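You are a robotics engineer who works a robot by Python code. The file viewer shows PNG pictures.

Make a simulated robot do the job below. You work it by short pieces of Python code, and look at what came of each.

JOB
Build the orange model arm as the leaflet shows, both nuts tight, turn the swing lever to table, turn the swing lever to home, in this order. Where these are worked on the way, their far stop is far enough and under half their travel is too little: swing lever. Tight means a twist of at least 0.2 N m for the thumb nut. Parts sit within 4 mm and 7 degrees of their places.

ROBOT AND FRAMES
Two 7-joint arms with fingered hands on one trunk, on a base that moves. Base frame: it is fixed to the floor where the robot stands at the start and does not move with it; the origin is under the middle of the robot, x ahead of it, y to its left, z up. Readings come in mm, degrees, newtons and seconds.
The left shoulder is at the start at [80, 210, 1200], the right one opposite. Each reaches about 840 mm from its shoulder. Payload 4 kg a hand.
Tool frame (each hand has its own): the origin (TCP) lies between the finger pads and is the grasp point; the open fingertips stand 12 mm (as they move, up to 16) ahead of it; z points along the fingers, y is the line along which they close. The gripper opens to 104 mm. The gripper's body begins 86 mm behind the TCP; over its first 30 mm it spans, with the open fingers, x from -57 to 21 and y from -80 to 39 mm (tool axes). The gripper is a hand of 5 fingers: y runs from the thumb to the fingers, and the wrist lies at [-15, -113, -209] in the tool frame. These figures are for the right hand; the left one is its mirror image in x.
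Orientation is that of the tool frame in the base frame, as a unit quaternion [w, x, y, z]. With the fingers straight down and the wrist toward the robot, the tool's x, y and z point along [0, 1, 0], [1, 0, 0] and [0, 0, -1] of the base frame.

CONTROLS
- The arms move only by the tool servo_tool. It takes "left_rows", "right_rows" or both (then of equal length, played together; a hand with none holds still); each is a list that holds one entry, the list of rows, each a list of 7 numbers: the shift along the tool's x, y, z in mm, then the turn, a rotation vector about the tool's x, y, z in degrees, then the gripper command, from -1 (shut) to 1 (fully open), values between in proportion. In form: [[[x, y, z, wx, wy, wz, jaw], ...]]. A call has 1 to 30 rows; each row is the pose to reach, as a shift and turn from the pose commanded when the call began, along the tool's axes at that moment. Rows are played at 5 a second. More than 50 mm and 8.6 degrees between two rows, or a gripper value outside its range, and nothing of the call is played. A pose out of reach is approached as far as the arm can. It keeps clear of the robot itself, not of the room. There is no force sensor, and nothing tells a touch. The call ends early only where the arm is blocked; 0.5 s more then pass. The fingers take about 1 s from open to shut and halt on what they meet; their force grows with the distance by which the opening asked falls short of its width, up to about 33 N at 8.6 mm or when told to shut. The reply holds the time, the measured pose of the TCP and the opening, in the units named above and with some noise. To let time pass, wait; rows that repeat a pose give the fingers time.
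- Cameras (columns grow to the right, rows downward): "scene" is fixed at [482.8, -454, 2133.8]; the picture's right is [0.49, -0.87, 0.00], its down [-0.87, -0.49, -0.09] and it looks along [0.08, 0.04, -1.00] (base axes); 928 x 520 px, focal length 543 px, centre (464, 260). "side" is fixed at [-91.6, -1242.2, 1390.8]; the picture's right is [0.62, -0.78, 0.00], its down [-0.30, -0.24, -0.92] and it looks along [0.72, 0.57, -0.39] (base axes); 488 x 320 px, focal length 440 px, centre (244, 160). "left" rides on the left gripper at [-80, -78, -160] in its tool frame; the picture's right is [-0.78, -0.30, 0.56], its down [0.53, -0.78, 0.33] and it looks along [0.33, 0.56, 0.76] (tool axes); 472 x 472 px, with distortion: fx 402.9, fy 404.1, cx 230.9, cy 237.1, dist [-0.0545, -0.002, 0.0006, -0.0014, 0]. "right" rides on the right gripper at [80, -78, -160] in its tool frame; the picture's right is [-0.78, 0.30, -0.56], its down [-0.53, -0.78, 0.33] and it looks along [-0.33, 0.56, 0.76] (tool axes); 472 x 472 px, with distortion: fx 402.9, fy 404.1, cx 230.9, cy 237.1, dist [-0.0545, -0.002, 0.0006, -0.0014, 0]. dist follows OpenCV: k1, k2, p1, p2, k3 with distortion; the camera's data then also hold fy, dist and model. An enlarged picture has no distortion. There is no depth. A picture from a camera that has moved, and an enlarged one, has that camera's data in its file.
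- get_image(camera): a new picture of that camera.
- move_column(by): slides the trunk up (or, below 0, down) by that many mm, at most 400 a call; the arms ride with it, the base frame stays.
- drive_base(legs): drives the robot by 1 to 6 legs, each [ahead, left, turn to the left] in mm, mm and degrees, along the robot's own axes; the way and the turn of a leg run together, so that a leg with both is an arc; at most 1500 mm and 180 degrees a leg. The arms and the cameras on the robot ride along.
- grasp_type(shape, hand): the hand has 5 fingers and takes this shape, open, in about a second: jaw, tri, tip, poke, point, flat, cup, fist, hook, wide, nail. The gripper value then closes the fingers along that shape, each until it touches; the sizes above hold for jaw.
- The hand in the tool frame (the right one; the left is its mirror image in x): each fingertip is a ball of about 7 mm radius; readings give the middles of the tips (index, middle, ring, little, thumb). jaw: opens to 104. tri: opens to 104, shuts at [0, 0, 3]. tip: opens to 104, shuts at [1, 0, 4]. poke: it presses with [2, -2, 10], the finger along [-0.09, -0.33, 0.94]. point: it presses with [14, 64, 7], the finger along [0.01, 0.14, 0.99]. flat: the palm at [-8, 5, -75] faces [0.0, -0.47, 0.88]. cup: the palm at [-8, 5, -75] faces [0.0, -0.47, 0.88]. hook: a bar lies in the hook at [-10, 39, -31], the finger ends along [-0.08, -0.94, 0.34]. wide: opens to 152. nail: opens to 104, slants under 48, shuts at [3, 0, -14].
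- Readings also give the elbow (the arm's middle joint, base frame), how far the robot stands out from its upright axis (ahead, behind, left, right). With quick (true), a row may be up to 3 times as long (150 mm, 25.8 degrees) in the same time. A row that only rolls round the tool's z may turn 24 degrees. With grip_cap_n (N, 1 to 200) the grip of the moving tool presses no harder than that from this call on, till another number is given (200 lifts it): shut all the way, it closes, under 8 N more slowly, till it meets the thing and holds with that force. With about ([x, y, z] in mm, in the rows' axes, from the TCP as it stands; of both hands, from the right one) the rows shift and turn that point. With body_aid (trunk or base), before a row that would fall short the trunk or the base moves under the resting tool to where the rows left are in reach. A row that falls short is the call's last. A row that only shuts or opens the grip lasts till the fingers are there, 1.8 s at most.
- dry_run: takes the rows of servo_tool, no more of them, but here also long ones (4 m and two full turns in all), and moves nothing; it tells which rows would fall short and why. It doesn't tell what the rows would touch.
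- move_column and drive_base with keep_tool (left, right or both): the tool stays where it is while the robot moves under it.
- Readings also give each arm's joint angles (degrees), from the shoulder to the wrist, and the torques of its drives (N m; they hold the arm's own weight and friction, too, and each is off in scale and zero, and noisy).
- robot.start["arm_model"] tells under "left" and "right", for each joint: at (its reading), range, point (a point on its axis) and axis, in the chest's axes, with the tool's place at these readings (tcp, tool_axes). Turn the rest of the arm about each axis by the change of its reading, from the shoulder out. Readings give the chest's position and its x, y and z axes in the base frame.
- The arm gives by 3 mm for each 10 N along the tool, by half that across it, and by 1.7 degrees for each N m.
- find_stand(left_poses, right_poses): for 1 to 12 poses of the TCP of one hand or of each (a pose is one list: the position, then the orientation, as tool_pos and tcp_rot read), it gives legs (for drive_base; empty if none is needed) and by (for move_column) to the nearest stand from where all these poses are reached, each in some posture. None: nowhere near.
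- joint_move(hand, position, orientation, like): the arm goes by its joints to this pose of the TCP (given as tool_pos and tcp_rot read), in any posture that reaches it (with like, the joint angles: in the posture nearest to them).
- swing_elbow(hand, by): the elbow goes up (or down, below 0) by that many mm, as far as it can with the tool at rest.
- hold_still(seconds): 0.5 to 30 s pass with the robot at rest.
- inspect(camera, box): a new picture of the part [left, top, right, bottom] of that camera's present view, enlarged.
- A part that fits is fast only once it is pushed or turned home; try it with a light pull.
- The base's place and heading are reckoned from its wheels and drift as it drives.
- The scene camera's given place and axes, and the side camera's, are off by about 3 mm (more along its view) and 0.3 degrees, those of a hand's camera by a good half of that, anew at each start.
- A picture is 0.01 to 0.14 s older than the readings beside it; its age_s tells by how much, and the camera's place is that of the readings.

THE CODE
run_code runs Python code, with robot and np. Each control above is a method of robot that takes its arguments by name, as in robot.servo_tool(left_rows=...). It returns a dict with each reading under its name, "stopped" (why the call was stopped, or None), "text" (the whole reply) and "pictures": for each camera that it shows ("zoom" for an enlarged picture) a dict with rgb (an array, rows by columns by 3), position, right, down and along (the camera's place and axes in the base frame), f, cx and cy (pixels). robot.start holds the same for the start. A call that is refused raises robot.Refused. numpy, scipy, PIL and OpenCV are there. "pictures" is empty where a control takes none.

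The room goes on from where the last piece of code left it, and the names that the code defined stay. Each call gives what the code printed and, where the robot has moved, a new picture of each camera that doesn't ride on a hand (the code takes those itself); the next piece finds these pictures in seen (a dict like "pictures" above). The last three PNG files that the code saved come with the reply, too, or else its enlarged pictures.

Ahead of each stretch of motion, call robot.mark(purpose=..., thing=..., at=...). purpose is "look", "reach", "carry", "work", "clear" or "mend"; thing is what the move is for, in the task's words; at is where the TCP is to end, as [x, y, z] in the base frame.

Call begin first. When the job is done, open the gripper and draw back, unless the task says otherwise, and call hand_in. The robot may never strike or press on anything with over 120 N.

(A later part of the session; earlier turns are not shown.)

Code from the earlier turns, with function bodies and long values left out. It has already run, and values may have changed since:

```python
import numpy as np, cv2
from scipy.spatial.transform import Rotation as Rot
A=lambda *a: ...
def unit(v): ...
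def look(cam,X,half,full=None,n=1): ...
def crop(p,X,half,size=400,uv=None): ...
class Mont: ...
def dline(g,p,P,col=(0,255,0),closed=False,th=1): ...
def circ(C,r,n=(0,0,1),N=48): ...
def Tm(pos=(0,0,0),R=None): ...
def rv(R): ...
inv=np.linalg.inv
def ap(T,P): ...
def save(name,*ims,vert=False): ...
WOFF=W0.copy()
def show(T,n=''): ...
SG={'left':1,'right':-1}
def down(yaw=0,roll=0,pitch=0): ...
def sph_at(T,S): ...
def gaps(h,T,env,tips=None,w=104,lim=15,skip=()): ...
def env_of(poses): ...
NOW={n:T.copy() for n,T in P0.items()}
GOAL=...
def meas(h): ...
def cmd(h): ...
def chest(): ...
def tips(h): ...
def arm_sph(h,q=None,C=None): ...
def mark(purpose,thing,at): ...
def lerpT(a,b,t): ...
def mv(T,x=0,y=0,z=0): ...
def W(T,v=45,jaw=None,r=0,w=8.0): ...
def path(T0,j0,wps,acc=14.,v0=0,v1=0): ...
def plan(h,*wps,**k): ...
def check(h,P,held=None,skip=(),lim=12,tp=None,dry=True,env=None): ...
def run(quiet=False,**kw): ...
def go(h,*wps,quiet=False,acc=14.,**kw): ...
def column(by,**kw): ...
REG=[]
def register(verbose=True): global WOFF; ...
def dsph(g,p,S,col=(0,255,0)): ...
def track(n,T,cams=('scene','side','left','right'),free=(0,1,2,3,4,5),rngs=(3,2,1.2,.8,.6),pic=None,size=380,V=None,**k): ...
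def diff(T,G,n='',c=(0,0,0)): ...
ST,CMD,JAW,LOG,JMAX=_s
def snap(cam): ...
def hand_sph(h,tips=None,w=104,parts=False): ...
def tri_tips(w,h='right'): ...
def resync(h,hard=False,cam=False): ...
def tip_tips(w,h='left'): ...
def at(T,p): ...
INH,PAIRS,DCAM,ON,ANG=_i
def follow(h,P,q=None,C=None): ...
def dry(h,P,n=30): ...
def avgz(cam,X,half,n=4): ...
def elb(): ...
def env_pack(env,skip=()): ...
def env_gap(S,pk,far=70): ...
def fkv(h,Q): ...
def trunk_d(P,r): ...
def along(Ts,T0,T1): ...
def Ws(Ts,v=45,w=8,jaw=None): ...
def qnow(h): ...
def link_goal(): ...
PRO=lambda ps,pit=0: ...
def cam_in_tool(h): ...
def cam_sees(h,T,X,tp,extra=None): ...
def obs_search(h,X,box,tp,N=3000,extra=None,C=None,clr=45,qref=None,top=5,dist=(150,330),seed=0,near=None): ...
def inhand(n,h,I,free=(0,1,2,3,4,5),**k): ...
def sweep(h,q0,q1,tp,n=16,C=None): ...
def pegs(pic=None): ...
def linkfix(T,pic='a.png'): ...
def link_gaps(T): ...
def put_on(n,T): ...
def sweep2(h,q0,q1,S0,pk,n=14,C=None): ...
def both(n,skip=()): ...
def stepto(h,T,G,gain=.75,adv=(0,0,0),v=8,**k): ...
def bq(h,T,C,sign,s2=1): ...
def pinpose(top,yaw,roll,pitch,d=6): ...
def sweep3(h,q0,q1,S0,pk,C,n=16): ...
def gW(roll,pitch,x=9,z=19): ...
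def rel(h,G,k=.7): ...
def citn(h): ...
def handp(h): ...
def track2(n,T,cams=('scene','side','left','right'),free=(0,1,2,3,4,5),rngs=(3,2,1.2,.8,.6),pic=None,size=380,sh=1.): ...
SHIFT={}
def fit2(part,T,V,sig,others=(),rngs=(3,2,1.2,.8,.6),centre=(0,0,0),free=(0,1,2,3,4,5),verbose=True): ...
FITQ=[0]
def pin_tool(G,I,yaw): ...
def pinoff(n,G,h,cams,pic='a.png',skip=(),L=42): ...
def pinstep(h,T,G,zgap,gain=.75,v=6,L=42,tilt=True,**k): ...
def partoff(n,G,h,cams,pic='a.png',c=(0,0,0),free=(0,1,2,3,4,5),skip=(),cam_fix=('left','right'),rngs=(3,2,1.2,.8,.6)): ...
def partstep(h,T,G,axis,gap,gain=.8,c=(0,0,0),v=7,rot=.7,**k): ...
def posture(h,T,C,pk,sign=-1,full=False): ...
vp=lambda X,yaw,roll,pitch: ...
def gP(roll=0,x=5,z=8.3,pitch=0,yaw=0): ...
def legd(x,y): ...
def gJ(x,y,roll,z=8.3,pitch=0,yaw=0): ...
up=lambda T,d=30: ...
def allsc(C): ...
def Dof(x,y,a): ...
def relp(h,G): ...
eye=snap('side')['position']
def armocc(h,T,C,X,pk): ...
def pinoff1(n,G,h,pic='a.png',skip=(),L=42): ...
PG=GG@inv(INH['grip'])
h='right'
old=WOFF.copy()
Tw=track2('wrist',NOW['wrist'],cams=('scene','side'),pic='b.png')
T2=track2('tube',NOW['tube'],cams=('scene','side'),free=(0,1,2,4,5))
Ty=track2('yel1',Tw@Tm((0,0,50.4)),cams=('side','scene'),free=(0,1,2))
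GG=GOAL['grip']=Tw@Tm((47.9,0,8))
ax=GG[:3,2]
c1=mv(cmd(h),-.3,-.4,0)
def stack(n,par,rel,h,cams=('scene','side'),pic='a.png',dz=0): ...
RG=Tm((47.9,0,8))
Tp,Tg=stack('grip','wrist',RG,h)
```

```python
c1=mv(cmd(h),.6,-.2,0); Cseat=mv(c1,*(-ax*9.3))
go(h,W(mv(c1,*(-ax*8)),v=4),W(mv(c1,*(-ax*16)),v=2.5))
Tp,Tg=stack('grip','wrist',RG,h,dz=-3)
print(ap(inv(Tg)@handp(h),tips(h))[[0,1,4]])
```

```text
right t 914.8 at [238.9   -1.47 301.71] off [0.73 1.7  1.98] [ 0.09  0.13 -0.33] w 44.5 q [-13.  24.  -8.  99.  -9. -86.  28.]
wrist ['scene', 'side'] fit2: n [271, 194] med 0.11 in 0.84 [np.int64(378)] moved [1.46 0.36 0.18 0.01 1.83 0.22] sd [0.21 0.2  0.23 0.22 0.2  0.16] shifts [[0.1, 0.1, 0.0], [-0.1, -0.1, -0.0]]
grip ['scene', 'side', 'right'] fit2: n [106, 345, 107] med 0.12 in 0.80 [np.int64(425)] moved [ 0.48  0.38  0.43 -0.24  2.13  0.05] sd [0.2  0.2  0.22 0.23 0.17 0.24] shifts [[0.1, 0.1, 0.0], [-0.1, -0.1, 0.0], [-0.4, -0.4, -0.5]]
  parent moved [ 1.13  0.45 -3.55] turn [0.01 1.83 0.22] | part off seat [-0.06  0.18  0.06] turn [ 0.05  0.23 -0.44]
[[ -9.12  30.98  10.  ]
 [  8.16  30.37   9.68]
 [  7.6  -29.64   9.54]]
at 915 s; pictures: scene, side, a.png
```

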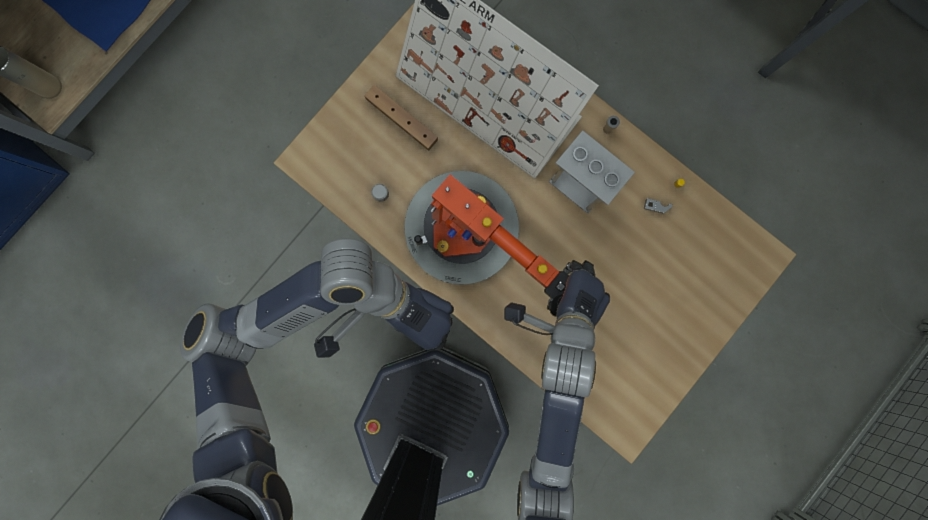

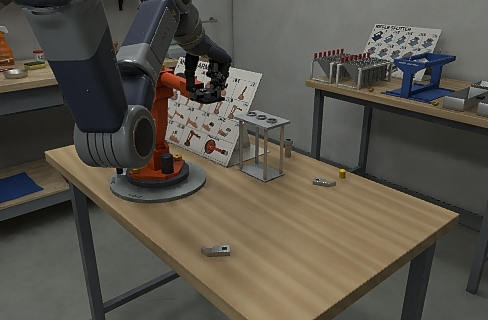

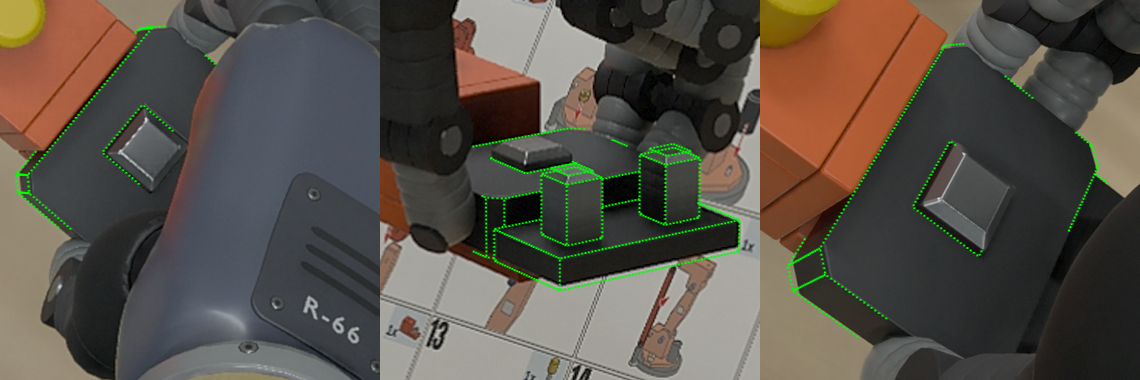

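```python
go(h,W(mv(Cseat,*(ax*4.5)),v=4))
Tp,Tg=stack('grip','wrist',RG,h,dz=1.5)
```

```text
right t 916.3 at [239.09  -1.95 310.41] off [ 0.64  1.25 -0.52] [ 0.04  0.03 -0.16] w 44.4 q [-13.  25.  -8. 100.  -9. -88.  28.]
wrist ['scene', 'side'] fit2: n [233, 198] med 0.11 in 0.83 [np.int64(331)] moved [ 1.39  0.25 -1.77 -0.22  0.18  0.04] sd [0.21 0.2  0.25 0.28 0.19 0.21] shifts [[0.1, 0.1, 0.0], [-0.1, -0.1, -0.0]]
grip ['scene', 'side', 'right'] fit2: n [130, 381, 143] med 0.13 in 0.79 [np.int64(498)] moved [ 0.75  0.44  0.67 -0.14 -0.05  0.57] sd [0.2  0.2  0.22 0.2  0.15 0.23] shifts [[0.1, 0.1, 0.0], [-0.1, -0.1, -0.0], [-0.2, -0.3, -0.4]]
  parent moved [ 1.36  0.23 -0.34] turn [-0.22  0.18  0.04] | part off seat [0.02 0.07 4.45] turn [ 0.17 -0.37  0.41]
at 916 s; pictures: scene, side, a.png
```

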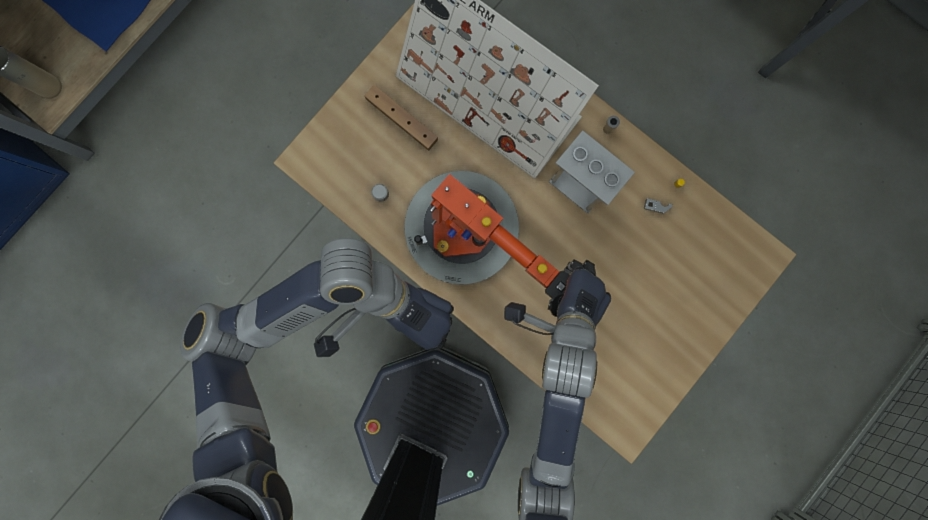

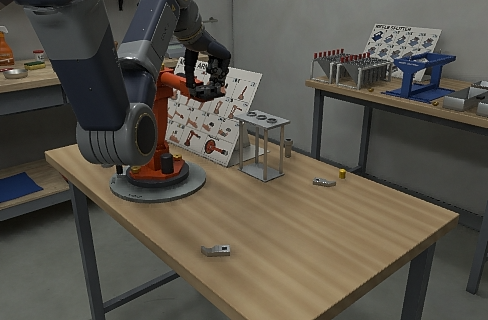

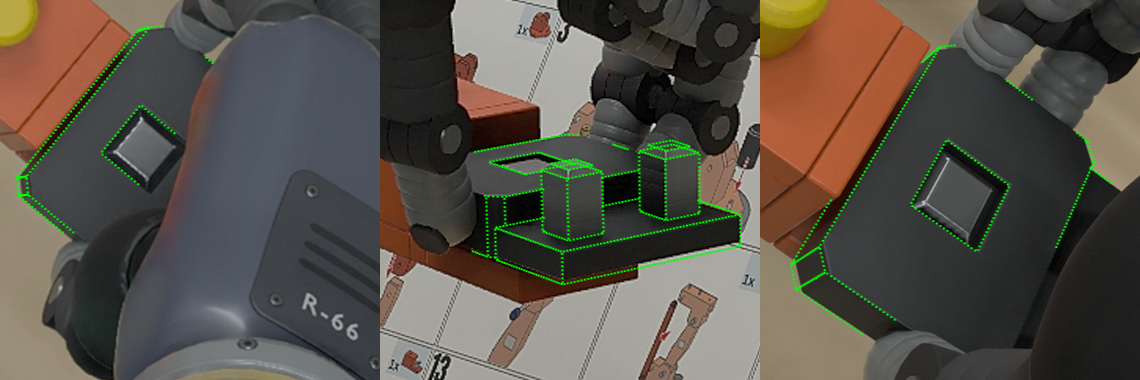

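```python
go(h,W(mv(Cseat,*(-ax*2)),v=5),W(mv(Cseat,*(-ax*12)+A(.8,0,0)),v=3))
Tp,Tg=stack('grip','wrist',RG,h,dz=-5.5,pic='b.png'); print(ap(inv(Tg)@handp(h),tips(h))[[0,1,4]])
```

```text
right t 917.6 at [238.88  -1.37 300.31] off [0.04 1.79 5.88] [ 0.39  0.34 -0.34] w 44.4 q [-12.  24.  -8.  99.  -9. -85.  28.]
wrist ['scene', 'side'] fit2: n [274, 199] med 0.11 in 0.81 [np.int64(366)] moved [ 3.06  1.02  1.13 -0.05  2.37  0.53] sd [0.2  0.19 0.23 0.23 0.18 0.16] shifts [[0.1, 0.1, 0.0], [-0.1, -0.1, -0.0]]
grip ['scene', 'side', 'right'] fit2: n [111, 361, 101] med 0.13 in 0.79 [np.int64(431)] moved [ 1.36  1.3  -0.17 -0.46  2.38  0.87] sd [0.2  0.21 0.22 0.22 0.16 0.22] shifts [[0.0, 0.1, 0.0], [-0.0, -0.0, 0.0], [-0.4, -0.7, -0.2]]
  parent moved [ 2.64  1.23 -5.33] turn [-0.05  2.37  0.53] | part off seat [-0.07  0.07  0.02] turn [0.13 0.2  0.07]
[[ -9.6   30.39  10.58]
 [  8.36  30.53  10.5 ]
 [  7.42 -30.71   9.94]]
at 918 s; pictures: scene, side, b.png
```

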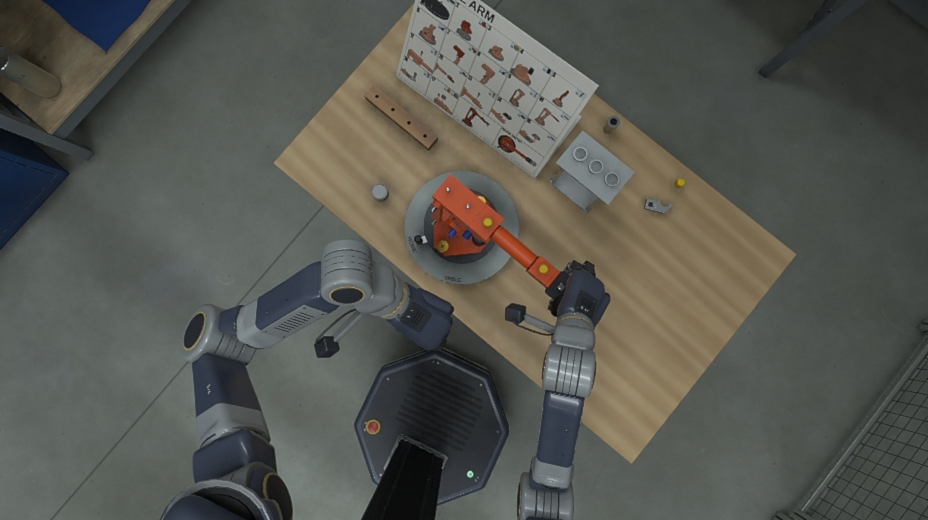

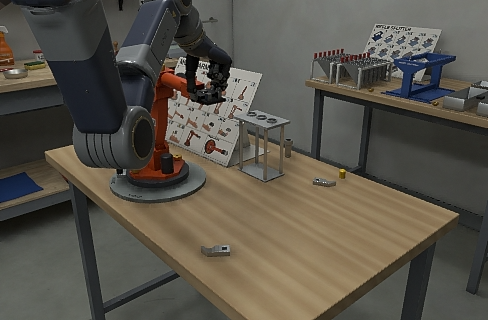

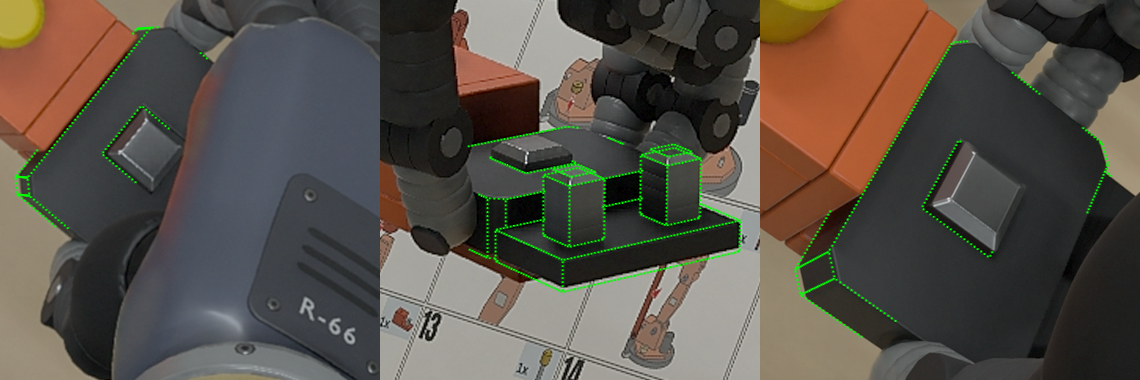

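```python
go(h,W(mv(Cseat,*(ax*3)),v=4))
Tp,Tg=stack('grip','wrist',RG,h,dz=.5)
```

```text
right t 919.2 at [238.09  -3.15 310.  ] off [-0.33  0.04  0.58] [-0.03 -0.06 -0.07] w 44.4 q [-13.  25.  -8. 100.  -9. -88.  28.]
wrist ['scene', 'side'] fit2: n [228, 198] med 0.11 in 0.84 [np.int64(329)] moved [ 0.86 -0.06 -0.7  -0.32  0.16 -0.02] sd [0.21 0.2  0.25 0.29 0.2  0.2 ] shifts [[0.1, 0.1, 0.0], [-0.1, -0.1, -0.0]]
grip ['scene', 'side', 'right'] fit2: n [72, 373, 139] med 0.11 in 0.78 [np.int64(437)] moved [-0.81  0.34 -0.45  0.04 -0.08  0.54] sd [0.22 0.2  0.22 0.21 0.15 0.24] shifts [[-0.1, -0.1, -0.0], [0.1, 0.1, 0.0], [1.4, -0.1, 0.4]]
  parent moved [ 0.84 -0.13 -0.26] turn [-0.32  0.16 -0.02] | part off seat [-1.31  0.4   2.99] turn [ 0.44 -0.35  0.56]
at 919 s; pictures: scene, side, a.png
```

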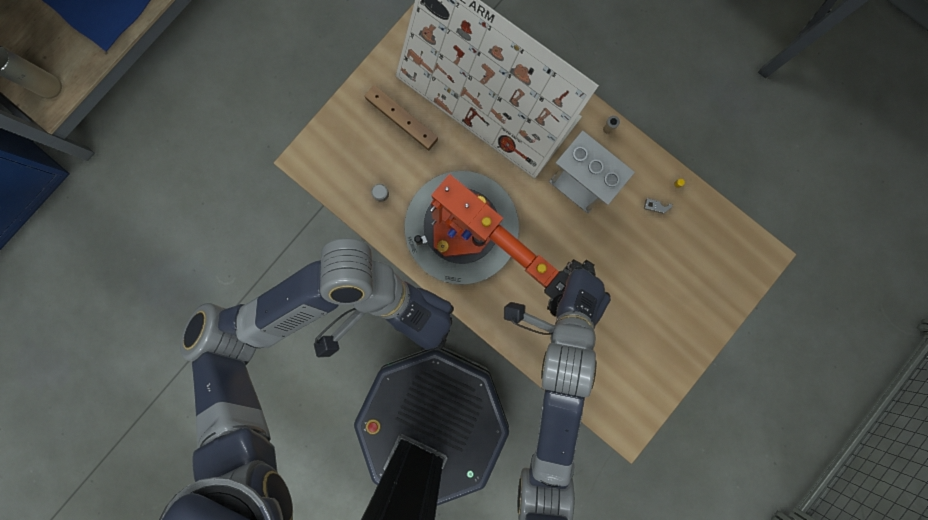

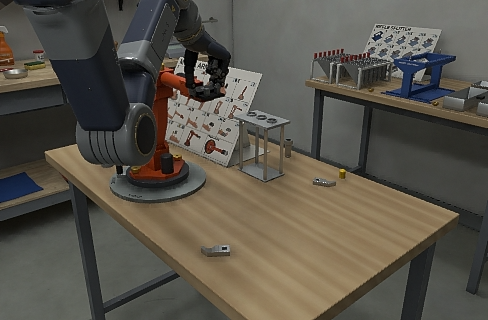

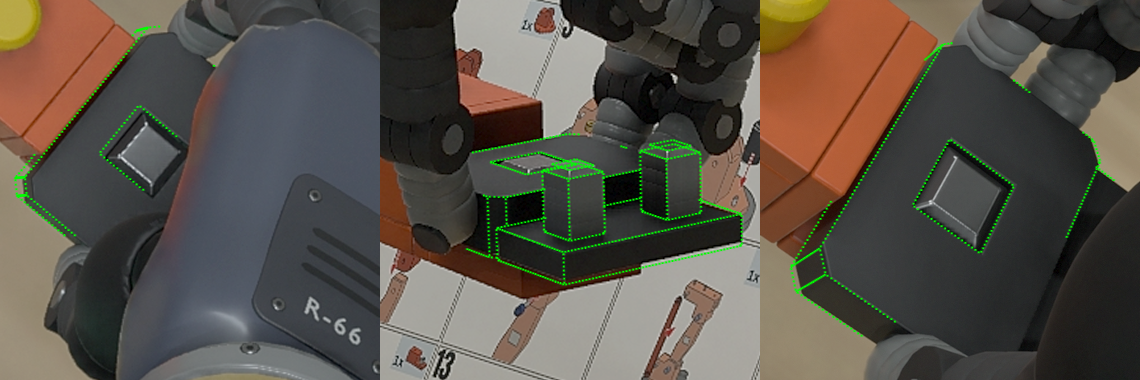

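```python
put_on('grip',NOW['wrist']@RG)
GOAL['jawR']=NOW['grip']@Tm((35,-14,7.6)); GOAL['jawL']=NOW['grip']@Tm((35,14,7.6))
Tj=track2('jawL',NOW['jawL'],cams=('scene','side'),free=(0,1,5),pic='a.png'); diff(Tj,NOW['jawL']); NOW['jawL']=Tj
pkN=env_pack(env_of(NOW)); zc=ST['chest position'][2]
for roll in (10,20,30):
    g=gJ(16.5,0,roll); T=Tj@g
    print(roll,'pick',gaps('left',T,env_of(NOW),tip_tips(36,'left'),lim=70,skip=('jawL',)),'put',gaps('left',GOAL['jawL']@g,env_of(NOW),tip_tips(30,'left'),lim=25))
    for z in (1300,1350,1400):
        C=Tm((0,0,z-zc))@chest(); print('   ',z,posture('left',T,C,pkN,full=True),posture('left',up(GOAL['jawL']@g),C,pkN,full=True))
```

```text
jawL ['side'] fit2: n [232] med 0.13 in 0.95 [np.int64(203)] moved [-0.08  0.06 -0.11] sd [0.34 0.29 0.41] shifts [[-0.0, 0.0, -0.0]]
 off [-0.05  0.04  0.  ] turn [ 0.    0.   -0.11]
10 pick {'table': (1.3, 'tip'), 'wrist': (23.0, 'wrist'), 'grip': (31.0, 'wrist'), 'tube': (38.0, 'wrist')} put {'grip': (1.3, 'tip')}
    1300 (np.float64(19.305865105109618), array([ -39.,   48.,   -0.,   36.,   38.,  -85., -110.]), 24) (np.float64(27.114679469931346), array([-67.,  77.,  42.,  67., -64., -88.,  -4.]), 100)
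    1350 (np.float64(14.96166031640787), array([ -39.,   50.,   -0.,   23.,   39.,  -76., -117.]), 19) (np.float64(26.114531935452817), array([-66.,  68.,  39.,  70., -57., -86.,  -1.]), 100)
    1400 (-99, None, None) (np.float64(28.846011117806782), array([-10.,  87., -85.,  70.,  47., -86.,  61.]), 100)
20 pick {'table': (1.3, 'tip'), 'wrist': (27.5, 'wrist'), 'grip': (35.5, 'wrist'), 'tube': (35.8, 'wrist')} put {'grip': (1.3, 'tip')}
    1300 (np.float64(25.34703541761976), array([ -38.,   39.,   -0.,   49.,   41.,  -81., -114.]), 32) (np.float64(25.958667299329946), array([-67.,  76.,  37.,  62., -69., -89.,  -3.]), 100)
    1350 (np.float64(25.34703541761976), array([ -38.,   40.,   -0.,   38.,   42.,  -74., -121.]), 32) (np.float64(27.112524055344508), array([-65.,  68.,  33.,  64., -62., -88.,   1.]), 100)
    1400 (np.float64(17.424207750486804), array([ -38.,   43.,   -0.,   22.,   46.,  -65., -130.]), 32) (np.float64(27.96376023759869), array([-63.,  60.,  28.,  64., -56., -86.,   6.]), 100)
30 pick {'table': (1.2, 'tip'), 'wrist': (38.5, 'wrist'), 'grip': (46.5, 'wrist'), 'tube': (46.5, 'wrist')} put {'grip': (1.3, 'tip')}
    1300 (np.float64(36.352111824793205), array([ -37.,   32.,   -0.,   58.,   45.,  -76., -121.]), 45) (np.float64(25.51019543092636), array([-68.,  76.,  37.,  56., -78., -88.,  -2.]), 100)
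    1350 (np.float64(36.352111824793205), array([ -37.,   32.,   -0.,   48.,   47.,  -69., -128.]), 45) (np.float64(25.343726390307253), array([-64.,  67.,  26.,  57., -66., -90.,   3.]), 100)
    1400 (np.float64(29.12906436670081), array([ -37.,   35.,   -0.,   34.,   51.,  -62., -137.]), 45) (np.float64(26.71053919021081), array([-62.,  60.,  21.,  58., -60., -88.,   8.]), 100)
at 919 s; pictures: a.png
```

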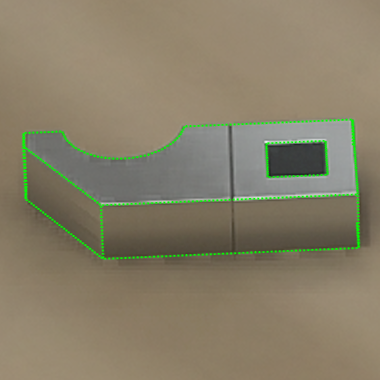

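```python
ZJ=1372; dzJ=ZJ-zc; CJ=Tm((0,0,dzJ))@chest()
GJL=gJ(16.5,0,28,z=8.0); PKL=Tj@GJL; PUL=GOAL['jawL']@GJL
h='right'; c1=mv(Cseat,*(-ax*1.2)); RW=Tm((530,110,205),down(15,0,0))
PR=[(lerpT(cmd(h),c1,.6),0),(c1,0),(c1,54),(c1,64)]+path(c1,64,[W(mv(c1,x=4,z=48),v=22,r=25),W(at(lerpT(c1,RW,.4),(370,50,345)),v=45,r=80),W(RW,v=45)])
check(h,PR,tp=lambda j:tri_tips(max(j,52),h),lim=30); qR=follow(h,PR)[-1][0]
SR=sph_at(Tm((0,0,dzJ)),np.vstack([sph_at(RW,hand_sph(h,tip_tips(104,h))),arm_sph(h,qR)]))
def sight(S,X,eye):
    d=eye-X; L=np.linalg.norm(d,axis=1); d=d/L[:,None]; v=S[None,:,:3]-X[:,None]; t=np.clip((v*d[:,None]).sum(2),0,L[:,None]); return round((np.linalg.norm(v-t[...,None]*d[:,None],axis=2)-S[None,:,3]).min())
print('side view past right arm',sight(SR,A([(268,12,305),(268,12,335),(315,12,305)]),eye),sight(SR,A([(398,-80,5)]),eye))
def gapS(Sa,Sb): return round((np.linalg.norm(Sa[:,None,:3]-Sb[None,:,:3],axis=2)-Sa[:,None,3]-Sb[None,:,3]).min())
# left: approach after the trunk is down, then the carry
l0=mv(cmd('left'),z=dzJ); HL=mv(PKL,z=36)
PL=path(l0,32,[W(at(lerpT(l0,HL,.6),(330,-165,130)),v=45,r=90),W(mv(HL,z=22),v=35,r=15),W(HL,v=14,jaw=38)])
HU=mv(PUL,z=16+15)
PC=path(PKL,0,[W(mv(PKL,y=-20,z=70),v=25,r=40),W(at(lerpT(PKL,HU,.35),(385,-135,290)),v=40,r=80),W(at(lerpT(PKL,HU,.85),(320,-25,375)),v=40,r=35),W(HU,v=15)])
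pk=env_pack(env_of({k:v for k,v in NOW.items() if k!='jawL'})); F=follow('left',PL+[(PKL,0)]+PC,C=CJ)
for (T,j),(q,m) in list(zip(PL+[(PKL,0)]+PC,F))[::2]:
    S=np.vstack([sph_at(T,hand_sph('left',tip_tips(36,'left'))),arm_sph('left',q,CJ)]); print(T[:3,3].round(),q.round().astype(int),round(m),'room',round(env_gap(S,pk,100).min()),'other',gapS(S,SR))
```

```text
right 17 rows; margin 20 end q [ 31.  29.  -6.  73.  19. -68. -28.] gaps {'wrist/tip': (6.3, 0), 'grip/tip': (-2.2, 0), 'tube/tip': (14.4, 2)}
  dry: every row is in reach
side view past right arm 44 59
[ 100. -204.  283.] [ 50  54 -67 108  89 -96 -49] 19 room 100 other 296
[ 146. -196.  253.] [ 46  50 -72 108  83 -89 -52] 26 room 100 other 279
[ 219. -184.  204.] [ 35  41 -74 103  72 -83 -60] 32 room 100 other 214
[ 291. -169.  155.] [ 22  39 -76  93  68 -71 -69] 44 room 96 other 161
[ 348. -141.  110.] [  7  39 -70  77  70 -63 -85] 52 room 61 other 127
[384. -99.  72.] [  -9   42  -60   56   77  -59 -109] 54 room 20 other 130
[388. -94.  47.] [ -12   42  -58   49   80  -57 -116] 47 room 15 other 145
[388. -96.  17.] [ -15   41  -57   43   82  -54 -122] 41 room 7 other 166
[ 388. -108.   60.] [  -8   40  -62   56   77  -57 -110] 54 room 29 other 131
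[ 387. -119.  124.] [ -2  39 -64  75  65 -59 -88] 56 room 60 other 92
[ 386. -126.  196.] [ -1  41 -65  91  48 -62 -56] 53 room 85 other 73
[ 383. -126.  258.] [ -3  49 -67  99  37 -70 -27] 45 room 100 other 64
[ 372. -113.  299.] [ -6  60 -69 101  32 -78  -4] 37 room 100 other 80
[358. -90. 325.] [ -9  72 -74  97  34 -84  15] 31 room 66 other 76
[342. -63. 346.] [-11  83 -80  90  39 -88  31] 27 room 45 other 83
[326. -36. 365.] [-15  90 -83  80  42 -93  40] 22 room 41 other 117
[305.  -9. 360.] [-19  93 -88  69  46 -95  48] 20 room 36 other 138
[289.   9. 345.] [-21  93 -92  61  48 -96  53] 19 room 20 other 123
at 919 s; pictures: scene, side
```

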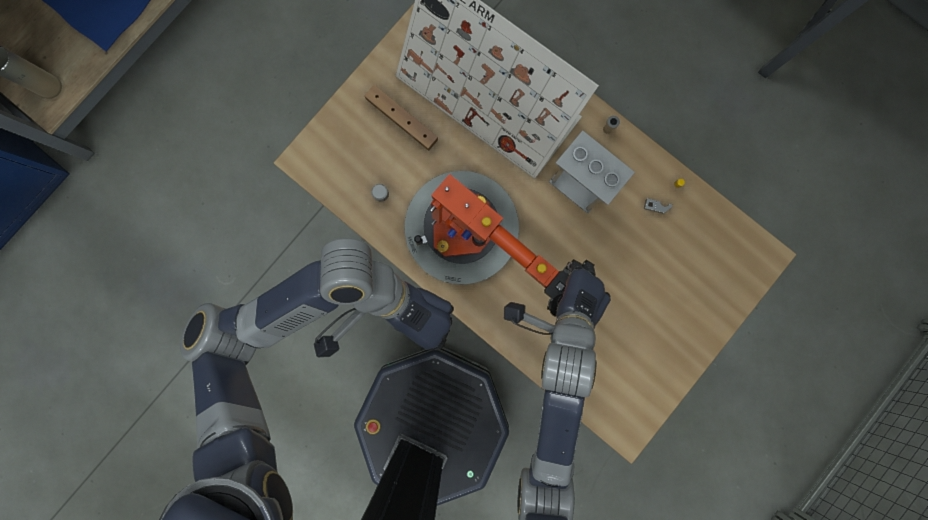

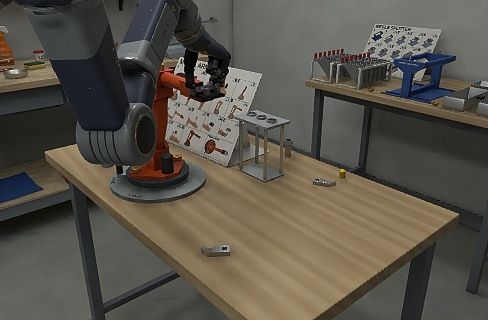

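```python
h='right'
mark('work','gripper plate',c1)
run(True,right=PR[:2])
mark('clear','gripper plate',RW)
run(right=PR[2:])
Tw=track2('wrist',NOW['wrist'],cams=('scene','side')); show(Tw); put_on('wrist',Tw)
Tg=track2('grip',Tw@RG,cams=('scene','side'),pic='a.png',size=500); D=inv(Tw@RG)@Tg; print(D[:3,3],rv(D)); put_on('grip',Tg)
GOAL['jawR']=NOW['grip']@Tm((35,-14,7.6)); GOAL['jawL']=NOW['grip']@Tm((35,14,7.6))
mark('reach','gripper jaw',PKL)
column(ZJ-ST['chest position'][2]); resync('left',hard=True); resync('right',hard=True); DCAM.clear()
```

```text
right t 924.6 at [527.2  111.83 204.7 ] off [-2.8   1.83 -0.3 ] [ 0.1   0.11 -0.34] w 64.4 q [ 22.  28.   7.  74.  15. -69. -31.]
wrist ['scene', 'side'] fit2: n [282, 77] med 0.09 in 0.91 [np.int64(315)] moved [ 1.19 -0.26 -0.78  0.1   1.05 -0.64] sd [0.21 0.19 0.24 0.2  0.3  0.15] shifts [[0.1, 0.1, 0.0], [-0.1, -0.1, -0.0]]
 pos [185.47  -1.62 286.86] ypr [-1.32  2.49  0.2 ]
grip ['scene'] fit2: n [499] med 0.08 in 0.84 [np.int64(394)] moved [ 0.11  0.61 -0.02  0.09 -0.71  1.26] sd [0.3  0.3  1.73 0.35 0.47 0.13] shifts [[0.0, 0.0, -0.0]]
[ 0.24  0.3  -0.2 ] [ 0.06 -0.7   1.26]
column None [66.8, -552.5, 1370.9]
at 926 s; pictures: scene, side, a.png
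```

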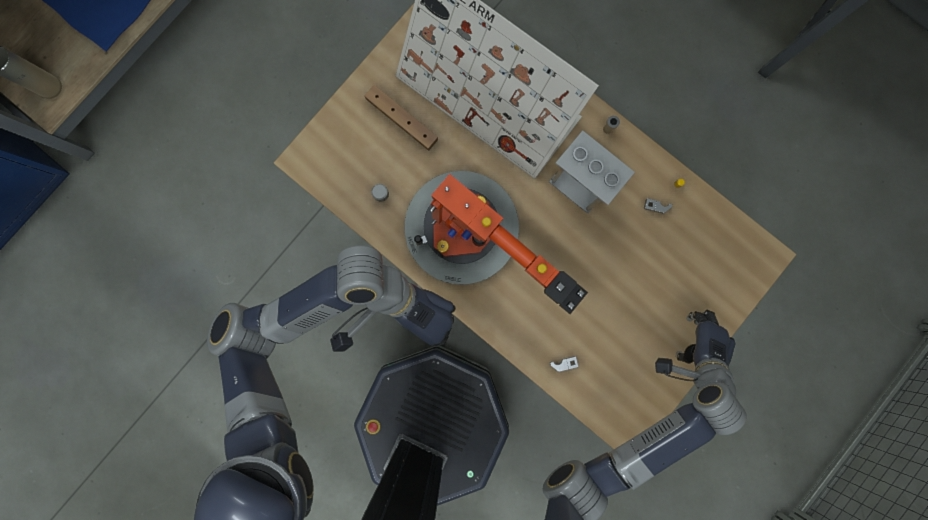

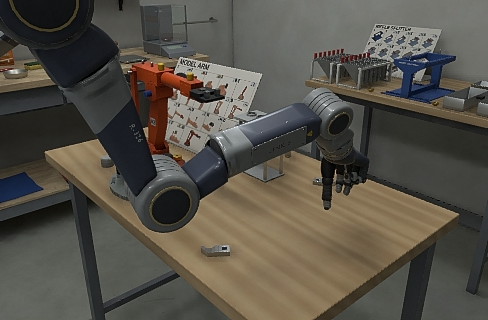

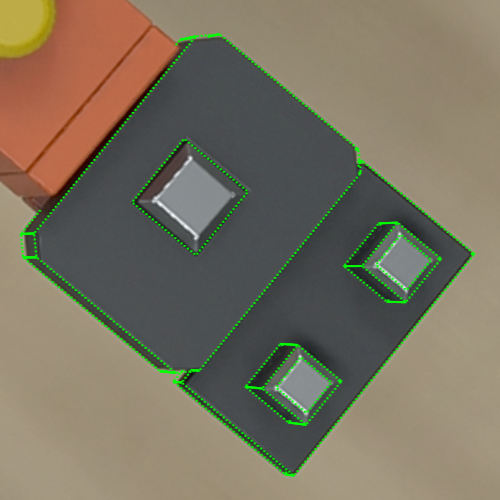

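```python
def survey(names,cams=('scene','side'),pics=None):
    for n in names:
        fr=(0,1,2,4,5) if n=='tube' else (0,1,2) if n.startswith(('yel','blue')) else (0,1,2,3,4,5)
        import io,contextlib
        with contextlib.redirect_stdout(io.StringIO()): T=track2(n,NOW[n],cams=cams,free=fr,pic=(pics or {}).get(n))
        d=T[:3,3]-NOW[n][:3,3]; put_on(n,T); print(n,'pos',T[:3,3].round(1),'ypr',Rot.from_matrix(T[:3,:3]).as_euler('ZYX',degrees=True).round(1),'moved',d.round(1),FITQ[0])
survey(['elbow','tube','wrist','grip','yel1','yel2','blue1'],pics={'grip':'a.png'})
D=inv(NOW['wrist']@RG)@NOW['grip']; print('plate on wrist',D[:3,3],rv(D))
GOAL['jawR']=NOW['grip']@Tm((35,-14,7.6)); GOAL['jawL']=NOW['grip']@Tm((35,14,7.6)); PUL=GOAL['jawL']@GJL
X=A(-20,-35,290); save('b.png',crop(avgz('side',X,45,3),X,45,450)['rgb'],crop(avgz('scene',X,45,3),X,45,450)['rgb'])
h='left'; l0=cmd(h); HL=mv(PKL,z=28)
PL=plan(h,W(at(lerpT(l0,HL,.6),(325,-175,115)),v=45,r=90),W(mv(HL,x=-4,y=-22,z=20),v=35,r=15),W(HL,v=14,jaw=38))
check(h,PL,tp=lambda j:tip_tips(j,h),lim=50); print(dry(h,PL+[(PKL,38)]))
```

```text
elbow pos [ 41.9  -0.  267.8] ypr [-0.   1.4  0.2] moved [0.1 0.  0. ] 798
tube pos [122.4  -0.8 306.3] ypr [-0.8  1.4  0.3] moved [-0.1  0.   0.1] 315
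wrist pos [185.5  -1.7 286.9] ypr [-1.3  2.4  0.2] moved [-0.  -0.1  0. ] 415
grip pos [233.6  -2.7 293. ] ypr [-0.1  2.8  0.1] moved [-0.3 -0.2  0.4] 708
yel1 pos [187.   -1.6 337.5] ypr [-0.7  1.4  0.1] moved [ 1.  -0.3  0.1] 146
yel2 pos [ 60.2  -0.5 341.4] ypr [-0.1  0.5  0.1] moved [ 0.9 -0.5 -0.2] 138
blue1 pos [ 42.  -42.  267.2] ypr [ 0.3 -0.2 89.9] moved [-0.2 -1.2 -0.6] 87
plate on wrist [-0.1   0.12  0.08] [-0.1   0.43  1.24]
left 14 rows; margin 19 end q [ -11.   44.  -65.   48.   86.  -54. -117.] gaps {'grip/wrist': (14.8, 13), 'jawL/tip': (17.3, 13), 'table/tip': (28.9, 13), 'wrist/wrist': (22.7, 13), 'tube/wrist': (30.9, 13)}
  dry: every row is in reach
every row is in reach
at 926 s; pictures: scene, side, a.png, b.png
```

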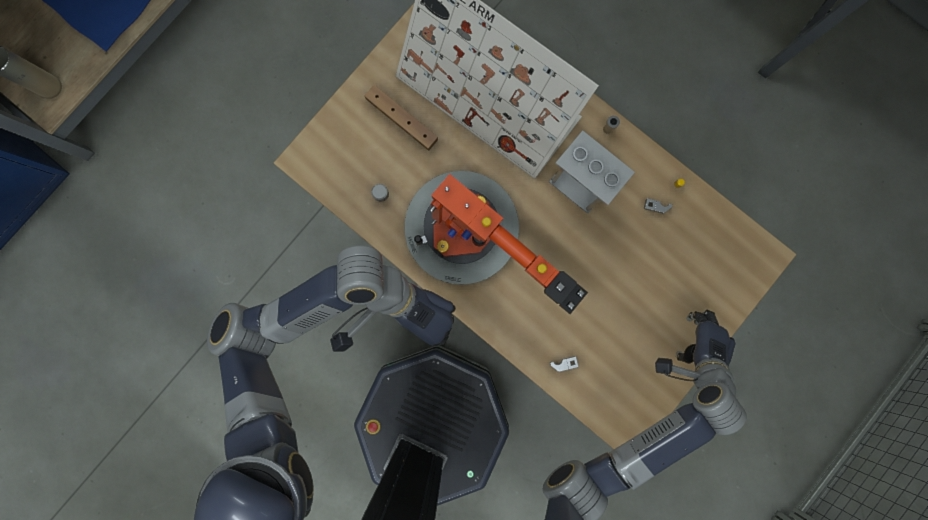

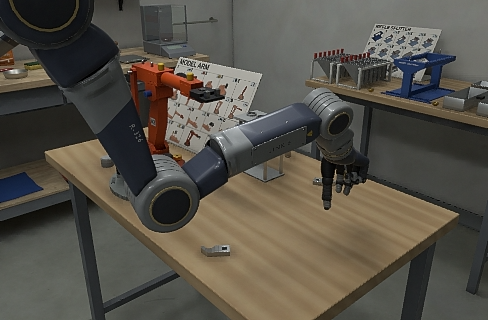

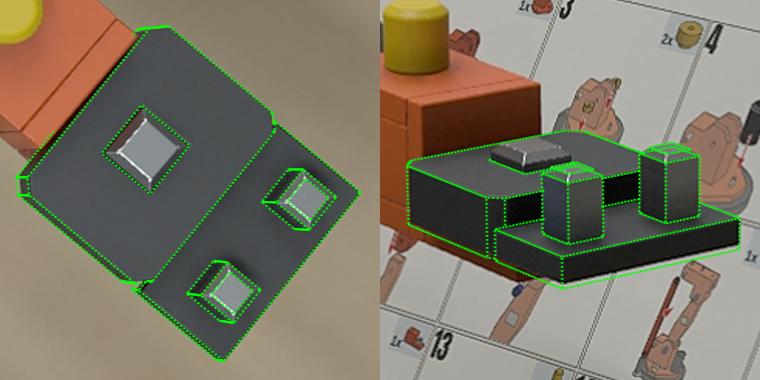

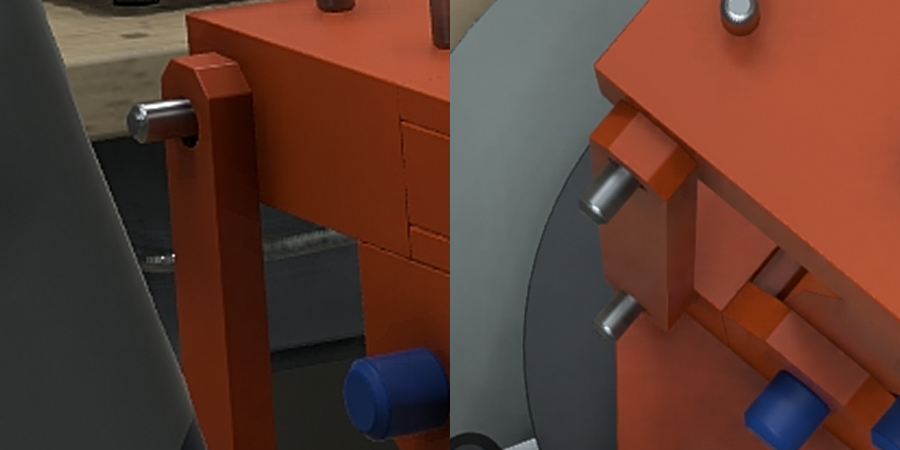

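```python
ps=[];SS=[]
for hh,cam in (('right','side'),('left','scene'),('right','scene')):
    H=meas(hh); X=ap(H,(15*SG[hh],-113.5,-209.25)); S,tag=hand_sph(hh,tips(hh),parts=True); SS.append(np.vstack([sph_at(H,S[np.isin(tag,['wrist'])]),arm_sph(hh)[-3:]])); ps.append(crop(look(cam,X,90),X,85,480))
Mont(ps,3,'a.png',lambda g,p,i:dsph(g,p,SS[i]),.7)
for roll in (28,33,38):
    g=gJ(16.5,0,roll,z=8.0); print(roll,ap(Tj@g,(15,-113.5,-209.25)).round(),[gaps('left',mv(Tj@g,z=dz),env_of(NOW),tip_tips(38,'left'),lim=70,skip=('jawL','table')) for dz in(0,20)],posture('left',up(GOAL['jawL']@g),chest(),pkN,full=True))
```

```text
28 [246. -94. 203.] [{'wrist': (34.4, 'wrist'), 'grip': (42.4, 'wrist'), 'tube': (43.7, 'wrist')}, {'wrist': (22.8, 'wrist'), 'grip': (22.5, 'wrist'), 'tube': (30.9, 'wrist')}] (np.float64(26.89546051802415), array([-64.,  65.,  27.,  58., -66., -88.,   5.]), 100)
33 [ 236. -107.  195.] [{'wrist': (41.7, 'wrist'), 'grip': (49.8, 'wrist'), 'tube': (50.8, 'wrist')}, {'wrist': (36.9, 'wrist'), 'grip': (29.9, 'wrist'), 'tube': (45.0, 'wrist')}] (np.float64(27.04920924499332), array([-65.,  65.,  27.,  54., -70., -88.,   6.]), 100)
38 [ 227. -120.  185.] [{'wrist': (50.6, 'wrist'), 'grip': (58.7, 'wrist'), 'tube': (59.3, 'wrist')}, {'wrist': (50.6, 'wrist'), 'grip': (42.2, 'wrist'), 'tube': (58.6, 'wrist')}] (np.float64(27.057977682496514), array([-65.,  66.,  26.,  50., -75., -88.,   6.]), 100)
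at 926 s; pictures: a.png
```

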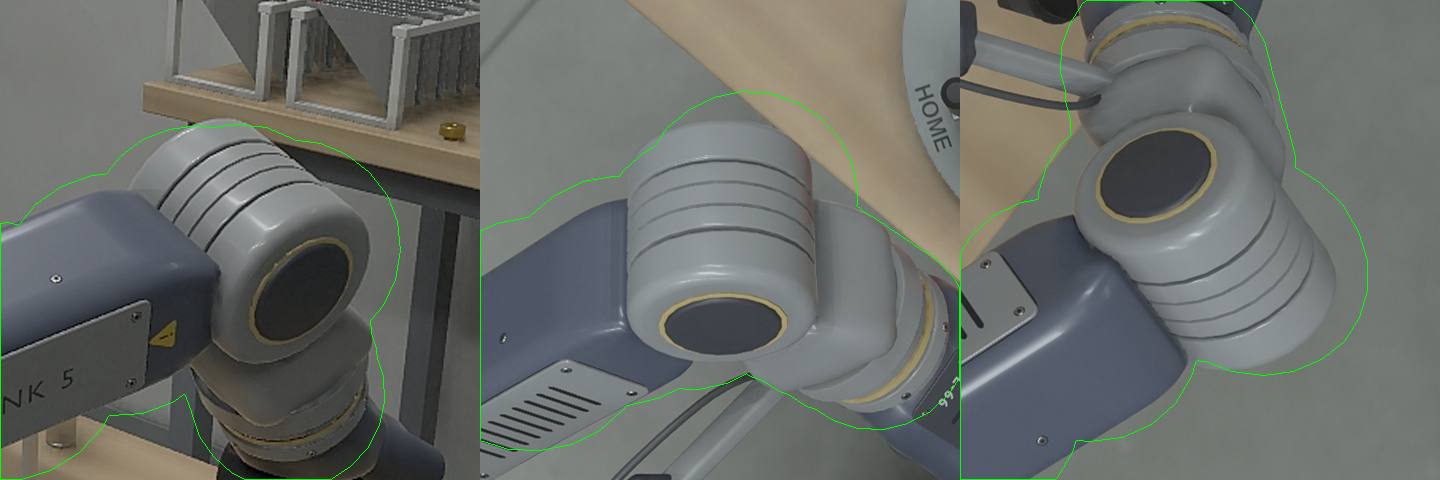

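```python
GJL=gJ(16.5,0,34,z=8.0); PKL=NOW['jawL']@GJL; PUL=GOAL['jawL']@GJL
h='left'; l0=cmd(h); HL=mv(PKL,z=22)
PL=plan(h,W(at(lerpT(l0,HL,.6),(320,-180,110)),v=45,r=90),W(mv(HL,x=-4,y=-22,z=18),v=35,r=15),W(HL,v=12,jaw=38))
check(h,PL,tp=lambda j:tip_tips(j,h),lim=50); print(dry(h,PL+[(PKL,38)]))
mark('reach','gripper jaw',PKL)
run(left=PL); resync(h)
Tj=track('jawL',NOW['jawL'],cams=('left',),free=(0,1,5),pic='a.png'); diff(Tj,NOW['jawL'])
H=handp(h); print(ap(inv(Tj)@H,tips(h)))
X=ap(Tj,(16,0,15)); Mont([crop(look('side',X,45),X,42,500),snap('left')],2,'b.png',lambda g,p:[dline(g,p,circ(c_,7,unit(c_-p['position'])),(255,0,255),True) for c_ in ap(H,tips(h))[[0,4]]],.8)
```

```text
left 14 rows; margin 19 end q [  -8.   39.  -65.   51.   86.  -50. -123.] gaps {'table/tip': (22.9, 13), 'jawL/tip': (11.3, 13), 'grip/wrist': (31.5, 13), 'wrist/wrist': (39.7, 13), 'tube/wrist': (47.8, 13)}
  dry: every row is in reach
every row is in reach
left t 930.0 at [387.   -98.3   32.09] off [-0.91 -3.6  -0.81] [0.06 0.02 0.17] w 37.3 q [  -6.   39.  -68.   52.   87.  -48. -123.]
jawL ['left'] fit: n [174] med 0.08 in 0.91 moved [0.83 0.7  0.03] sd [0.14 0.13 0.27] 
 off [0.82 0.7  0.  ] turn [0.   0.   0.03]
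[[ 19.62  28.79  26.47]
 [ 39.56  -0.6   73.39]
 [ 31.33  -4.63  89.85]
 [ 26.05  -5.55 101.2 ]
 [ 19.88 -24.51  27.22]]
at 930 s; pictures: scene, side, a.png, b.png
```

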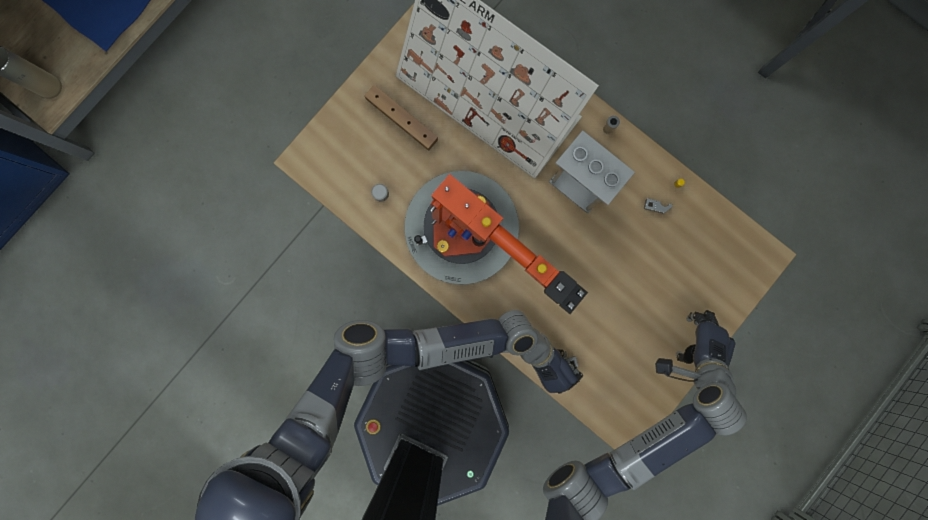

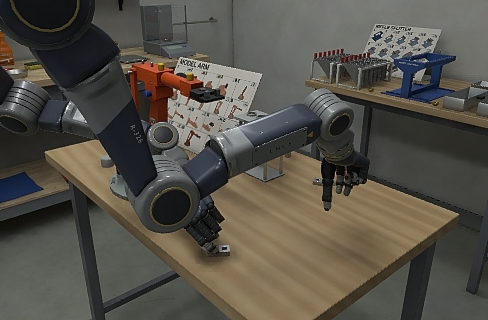

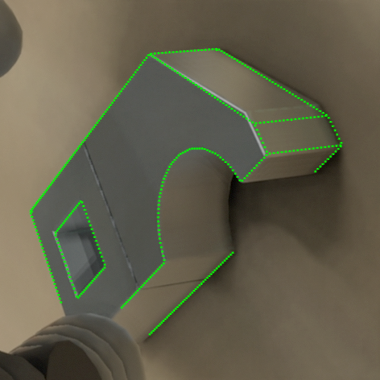

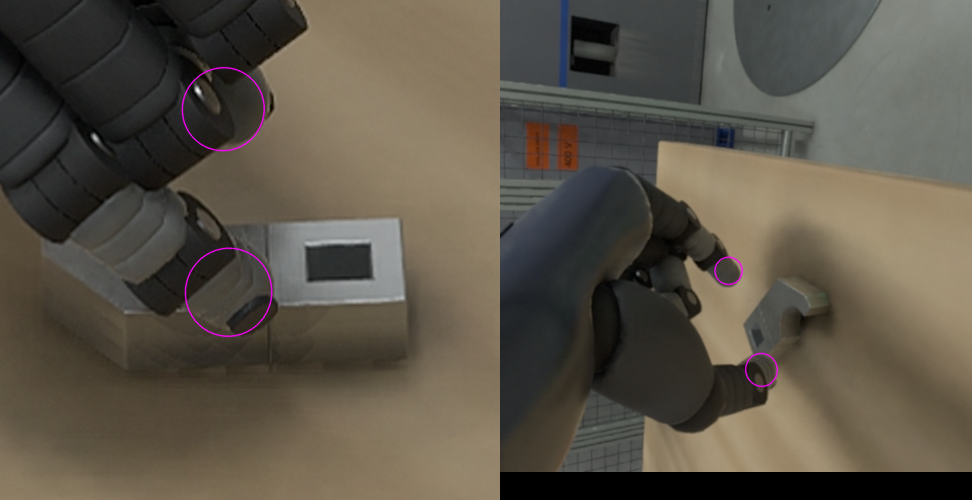

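```python
tp=ap(inv(Tj)@H,tips(h))[[0,4]].mean(0); zt=(tp[2]+ap(meas(h),tips(h))[[0,4],2].mean())/2; print(tp,zt)
d=Tj[:3,:3]@A(16.3-tp[0],-tp[1],0)*.85+A(0,0,8.0-zt); T1=mv(cmd(h),*d)
go(h,W(mv(T1,z=7),v=7,r=4),W(T1,v=5)); resync(h)
def tipcheck(n,h,xy,half=36,pic='b.png',cams=('side',),idx=(0,4)):
    H=handp(h); Tj=track(n,NOW[n],cams=(h,),free=(0,1,5)); print(' tips by camera',ap(inv(Tj)@H,tips(h))[list(idx)].round(1).tolist(),' by readings',ap(inv(NOW[n])@meas(h),tips(h))[list(idx)].round(1).tolist())
    X=ap(NOW[n],(*xy,10)); Mont([crop(look(c,X,half+4),X,half,450) for c in cams+(h,)],3,pic,lambda g,p:[dline(g,p,circ(c_,7,unit(c_-p['position'])),(255,0,255),True) for c_ in ap(H,tips(h))[list(idx)]],.7); return Tj
Tj=tipcheck('jawL',h,(16,0))
```

```text
[19.75  2.14 26.84] 27.920168199876663
left t 931.1 at [386.02 -92.97  11.8 ] off [-1.43  1.45 -0.48] [ 0.07 -0.01  0.13] w 36.7 q [  -9.   39.  -66.   47.   90.  -48. -128.]
jawL ['left'] fit: n [177] med 0.16 in 0.90 moved [2.41 1.45 0.44] sd [0.25 0.2  0.55] 
 tips by camera [[18.3, 24.7, 8.7], [18.1, -28.6, 9.4]]  by readings [[16.6, 24.2, 8.3], [16.8, -29.1, 9.1]]
at 931 s; pictures: scene, side, b.png
```

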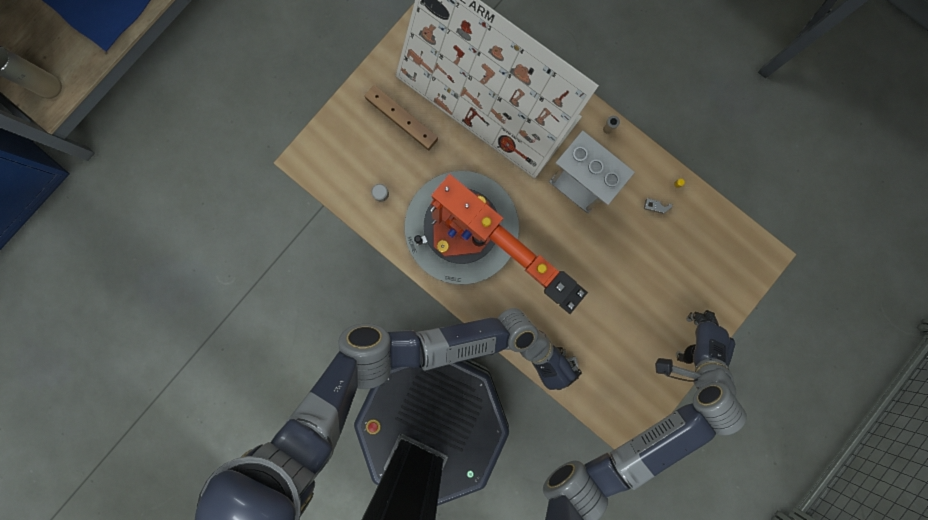

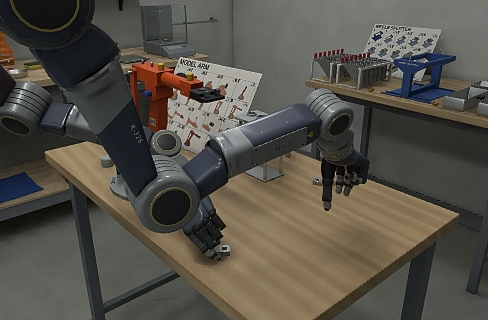

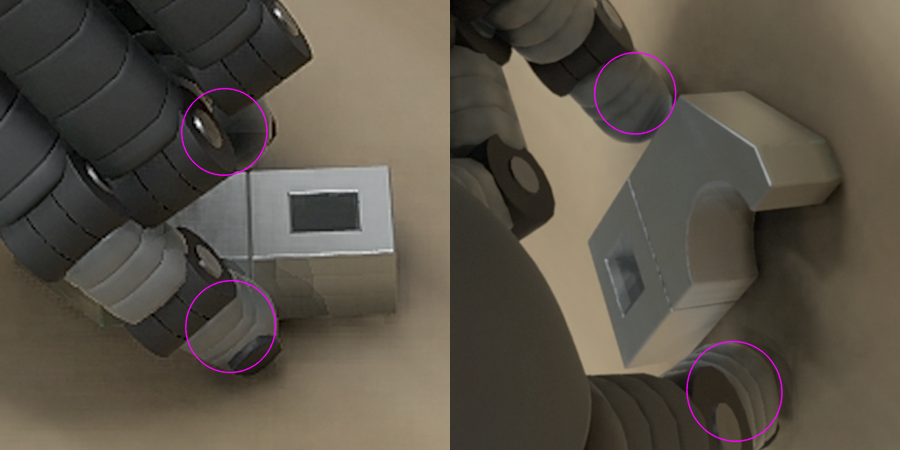

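```python
d=NOW['jawL'][:3,:3]@A(-1,1.8,-1.3); T1=mv(cmd(h),*d)
run(left=[(T1,33),(T1,28),(T1,0)],grip_cap_n=14)
Tj=track2('jawL',NOW['jawL'],cams=('left','side'),pic='a.png',size=450); diff(Tj,NOW['jawL']); Tjh=mv(Tj,*SHIFT['left']); print(ap(inv(Tjh)@handp(h),tips(h))[[0,4]])
```

```text
left t 932.3 at [388.74 -94.51  11.29] off [ 0.01 -0.8   0.56] [ 0.02 -0.12  0.04] w 26.3 q [  -9.   39.  -66.   46.   90.  -48. -128.]
jawL ['left', 'side'] fit2: n [120, 94] med 0.07 in 0.89 [np.int64(184)] moved [ 0.95 -1.16  0.14  0.32  0.3   0.26] sd [0.69 0.56 0.61 0.45 0.43 0.34] shifts [[-0.2, 0.4, 0.7], [0.0, -0.0, -0.0]]
 off [ 0.85 -1.07  0.16] turn [0.32 0.3  0.26]
[[ 15.25  18.37   7.26]
 [ 15.83 -16.64   8.27]]
at 932 s; pictures: scene, side, a.png
```

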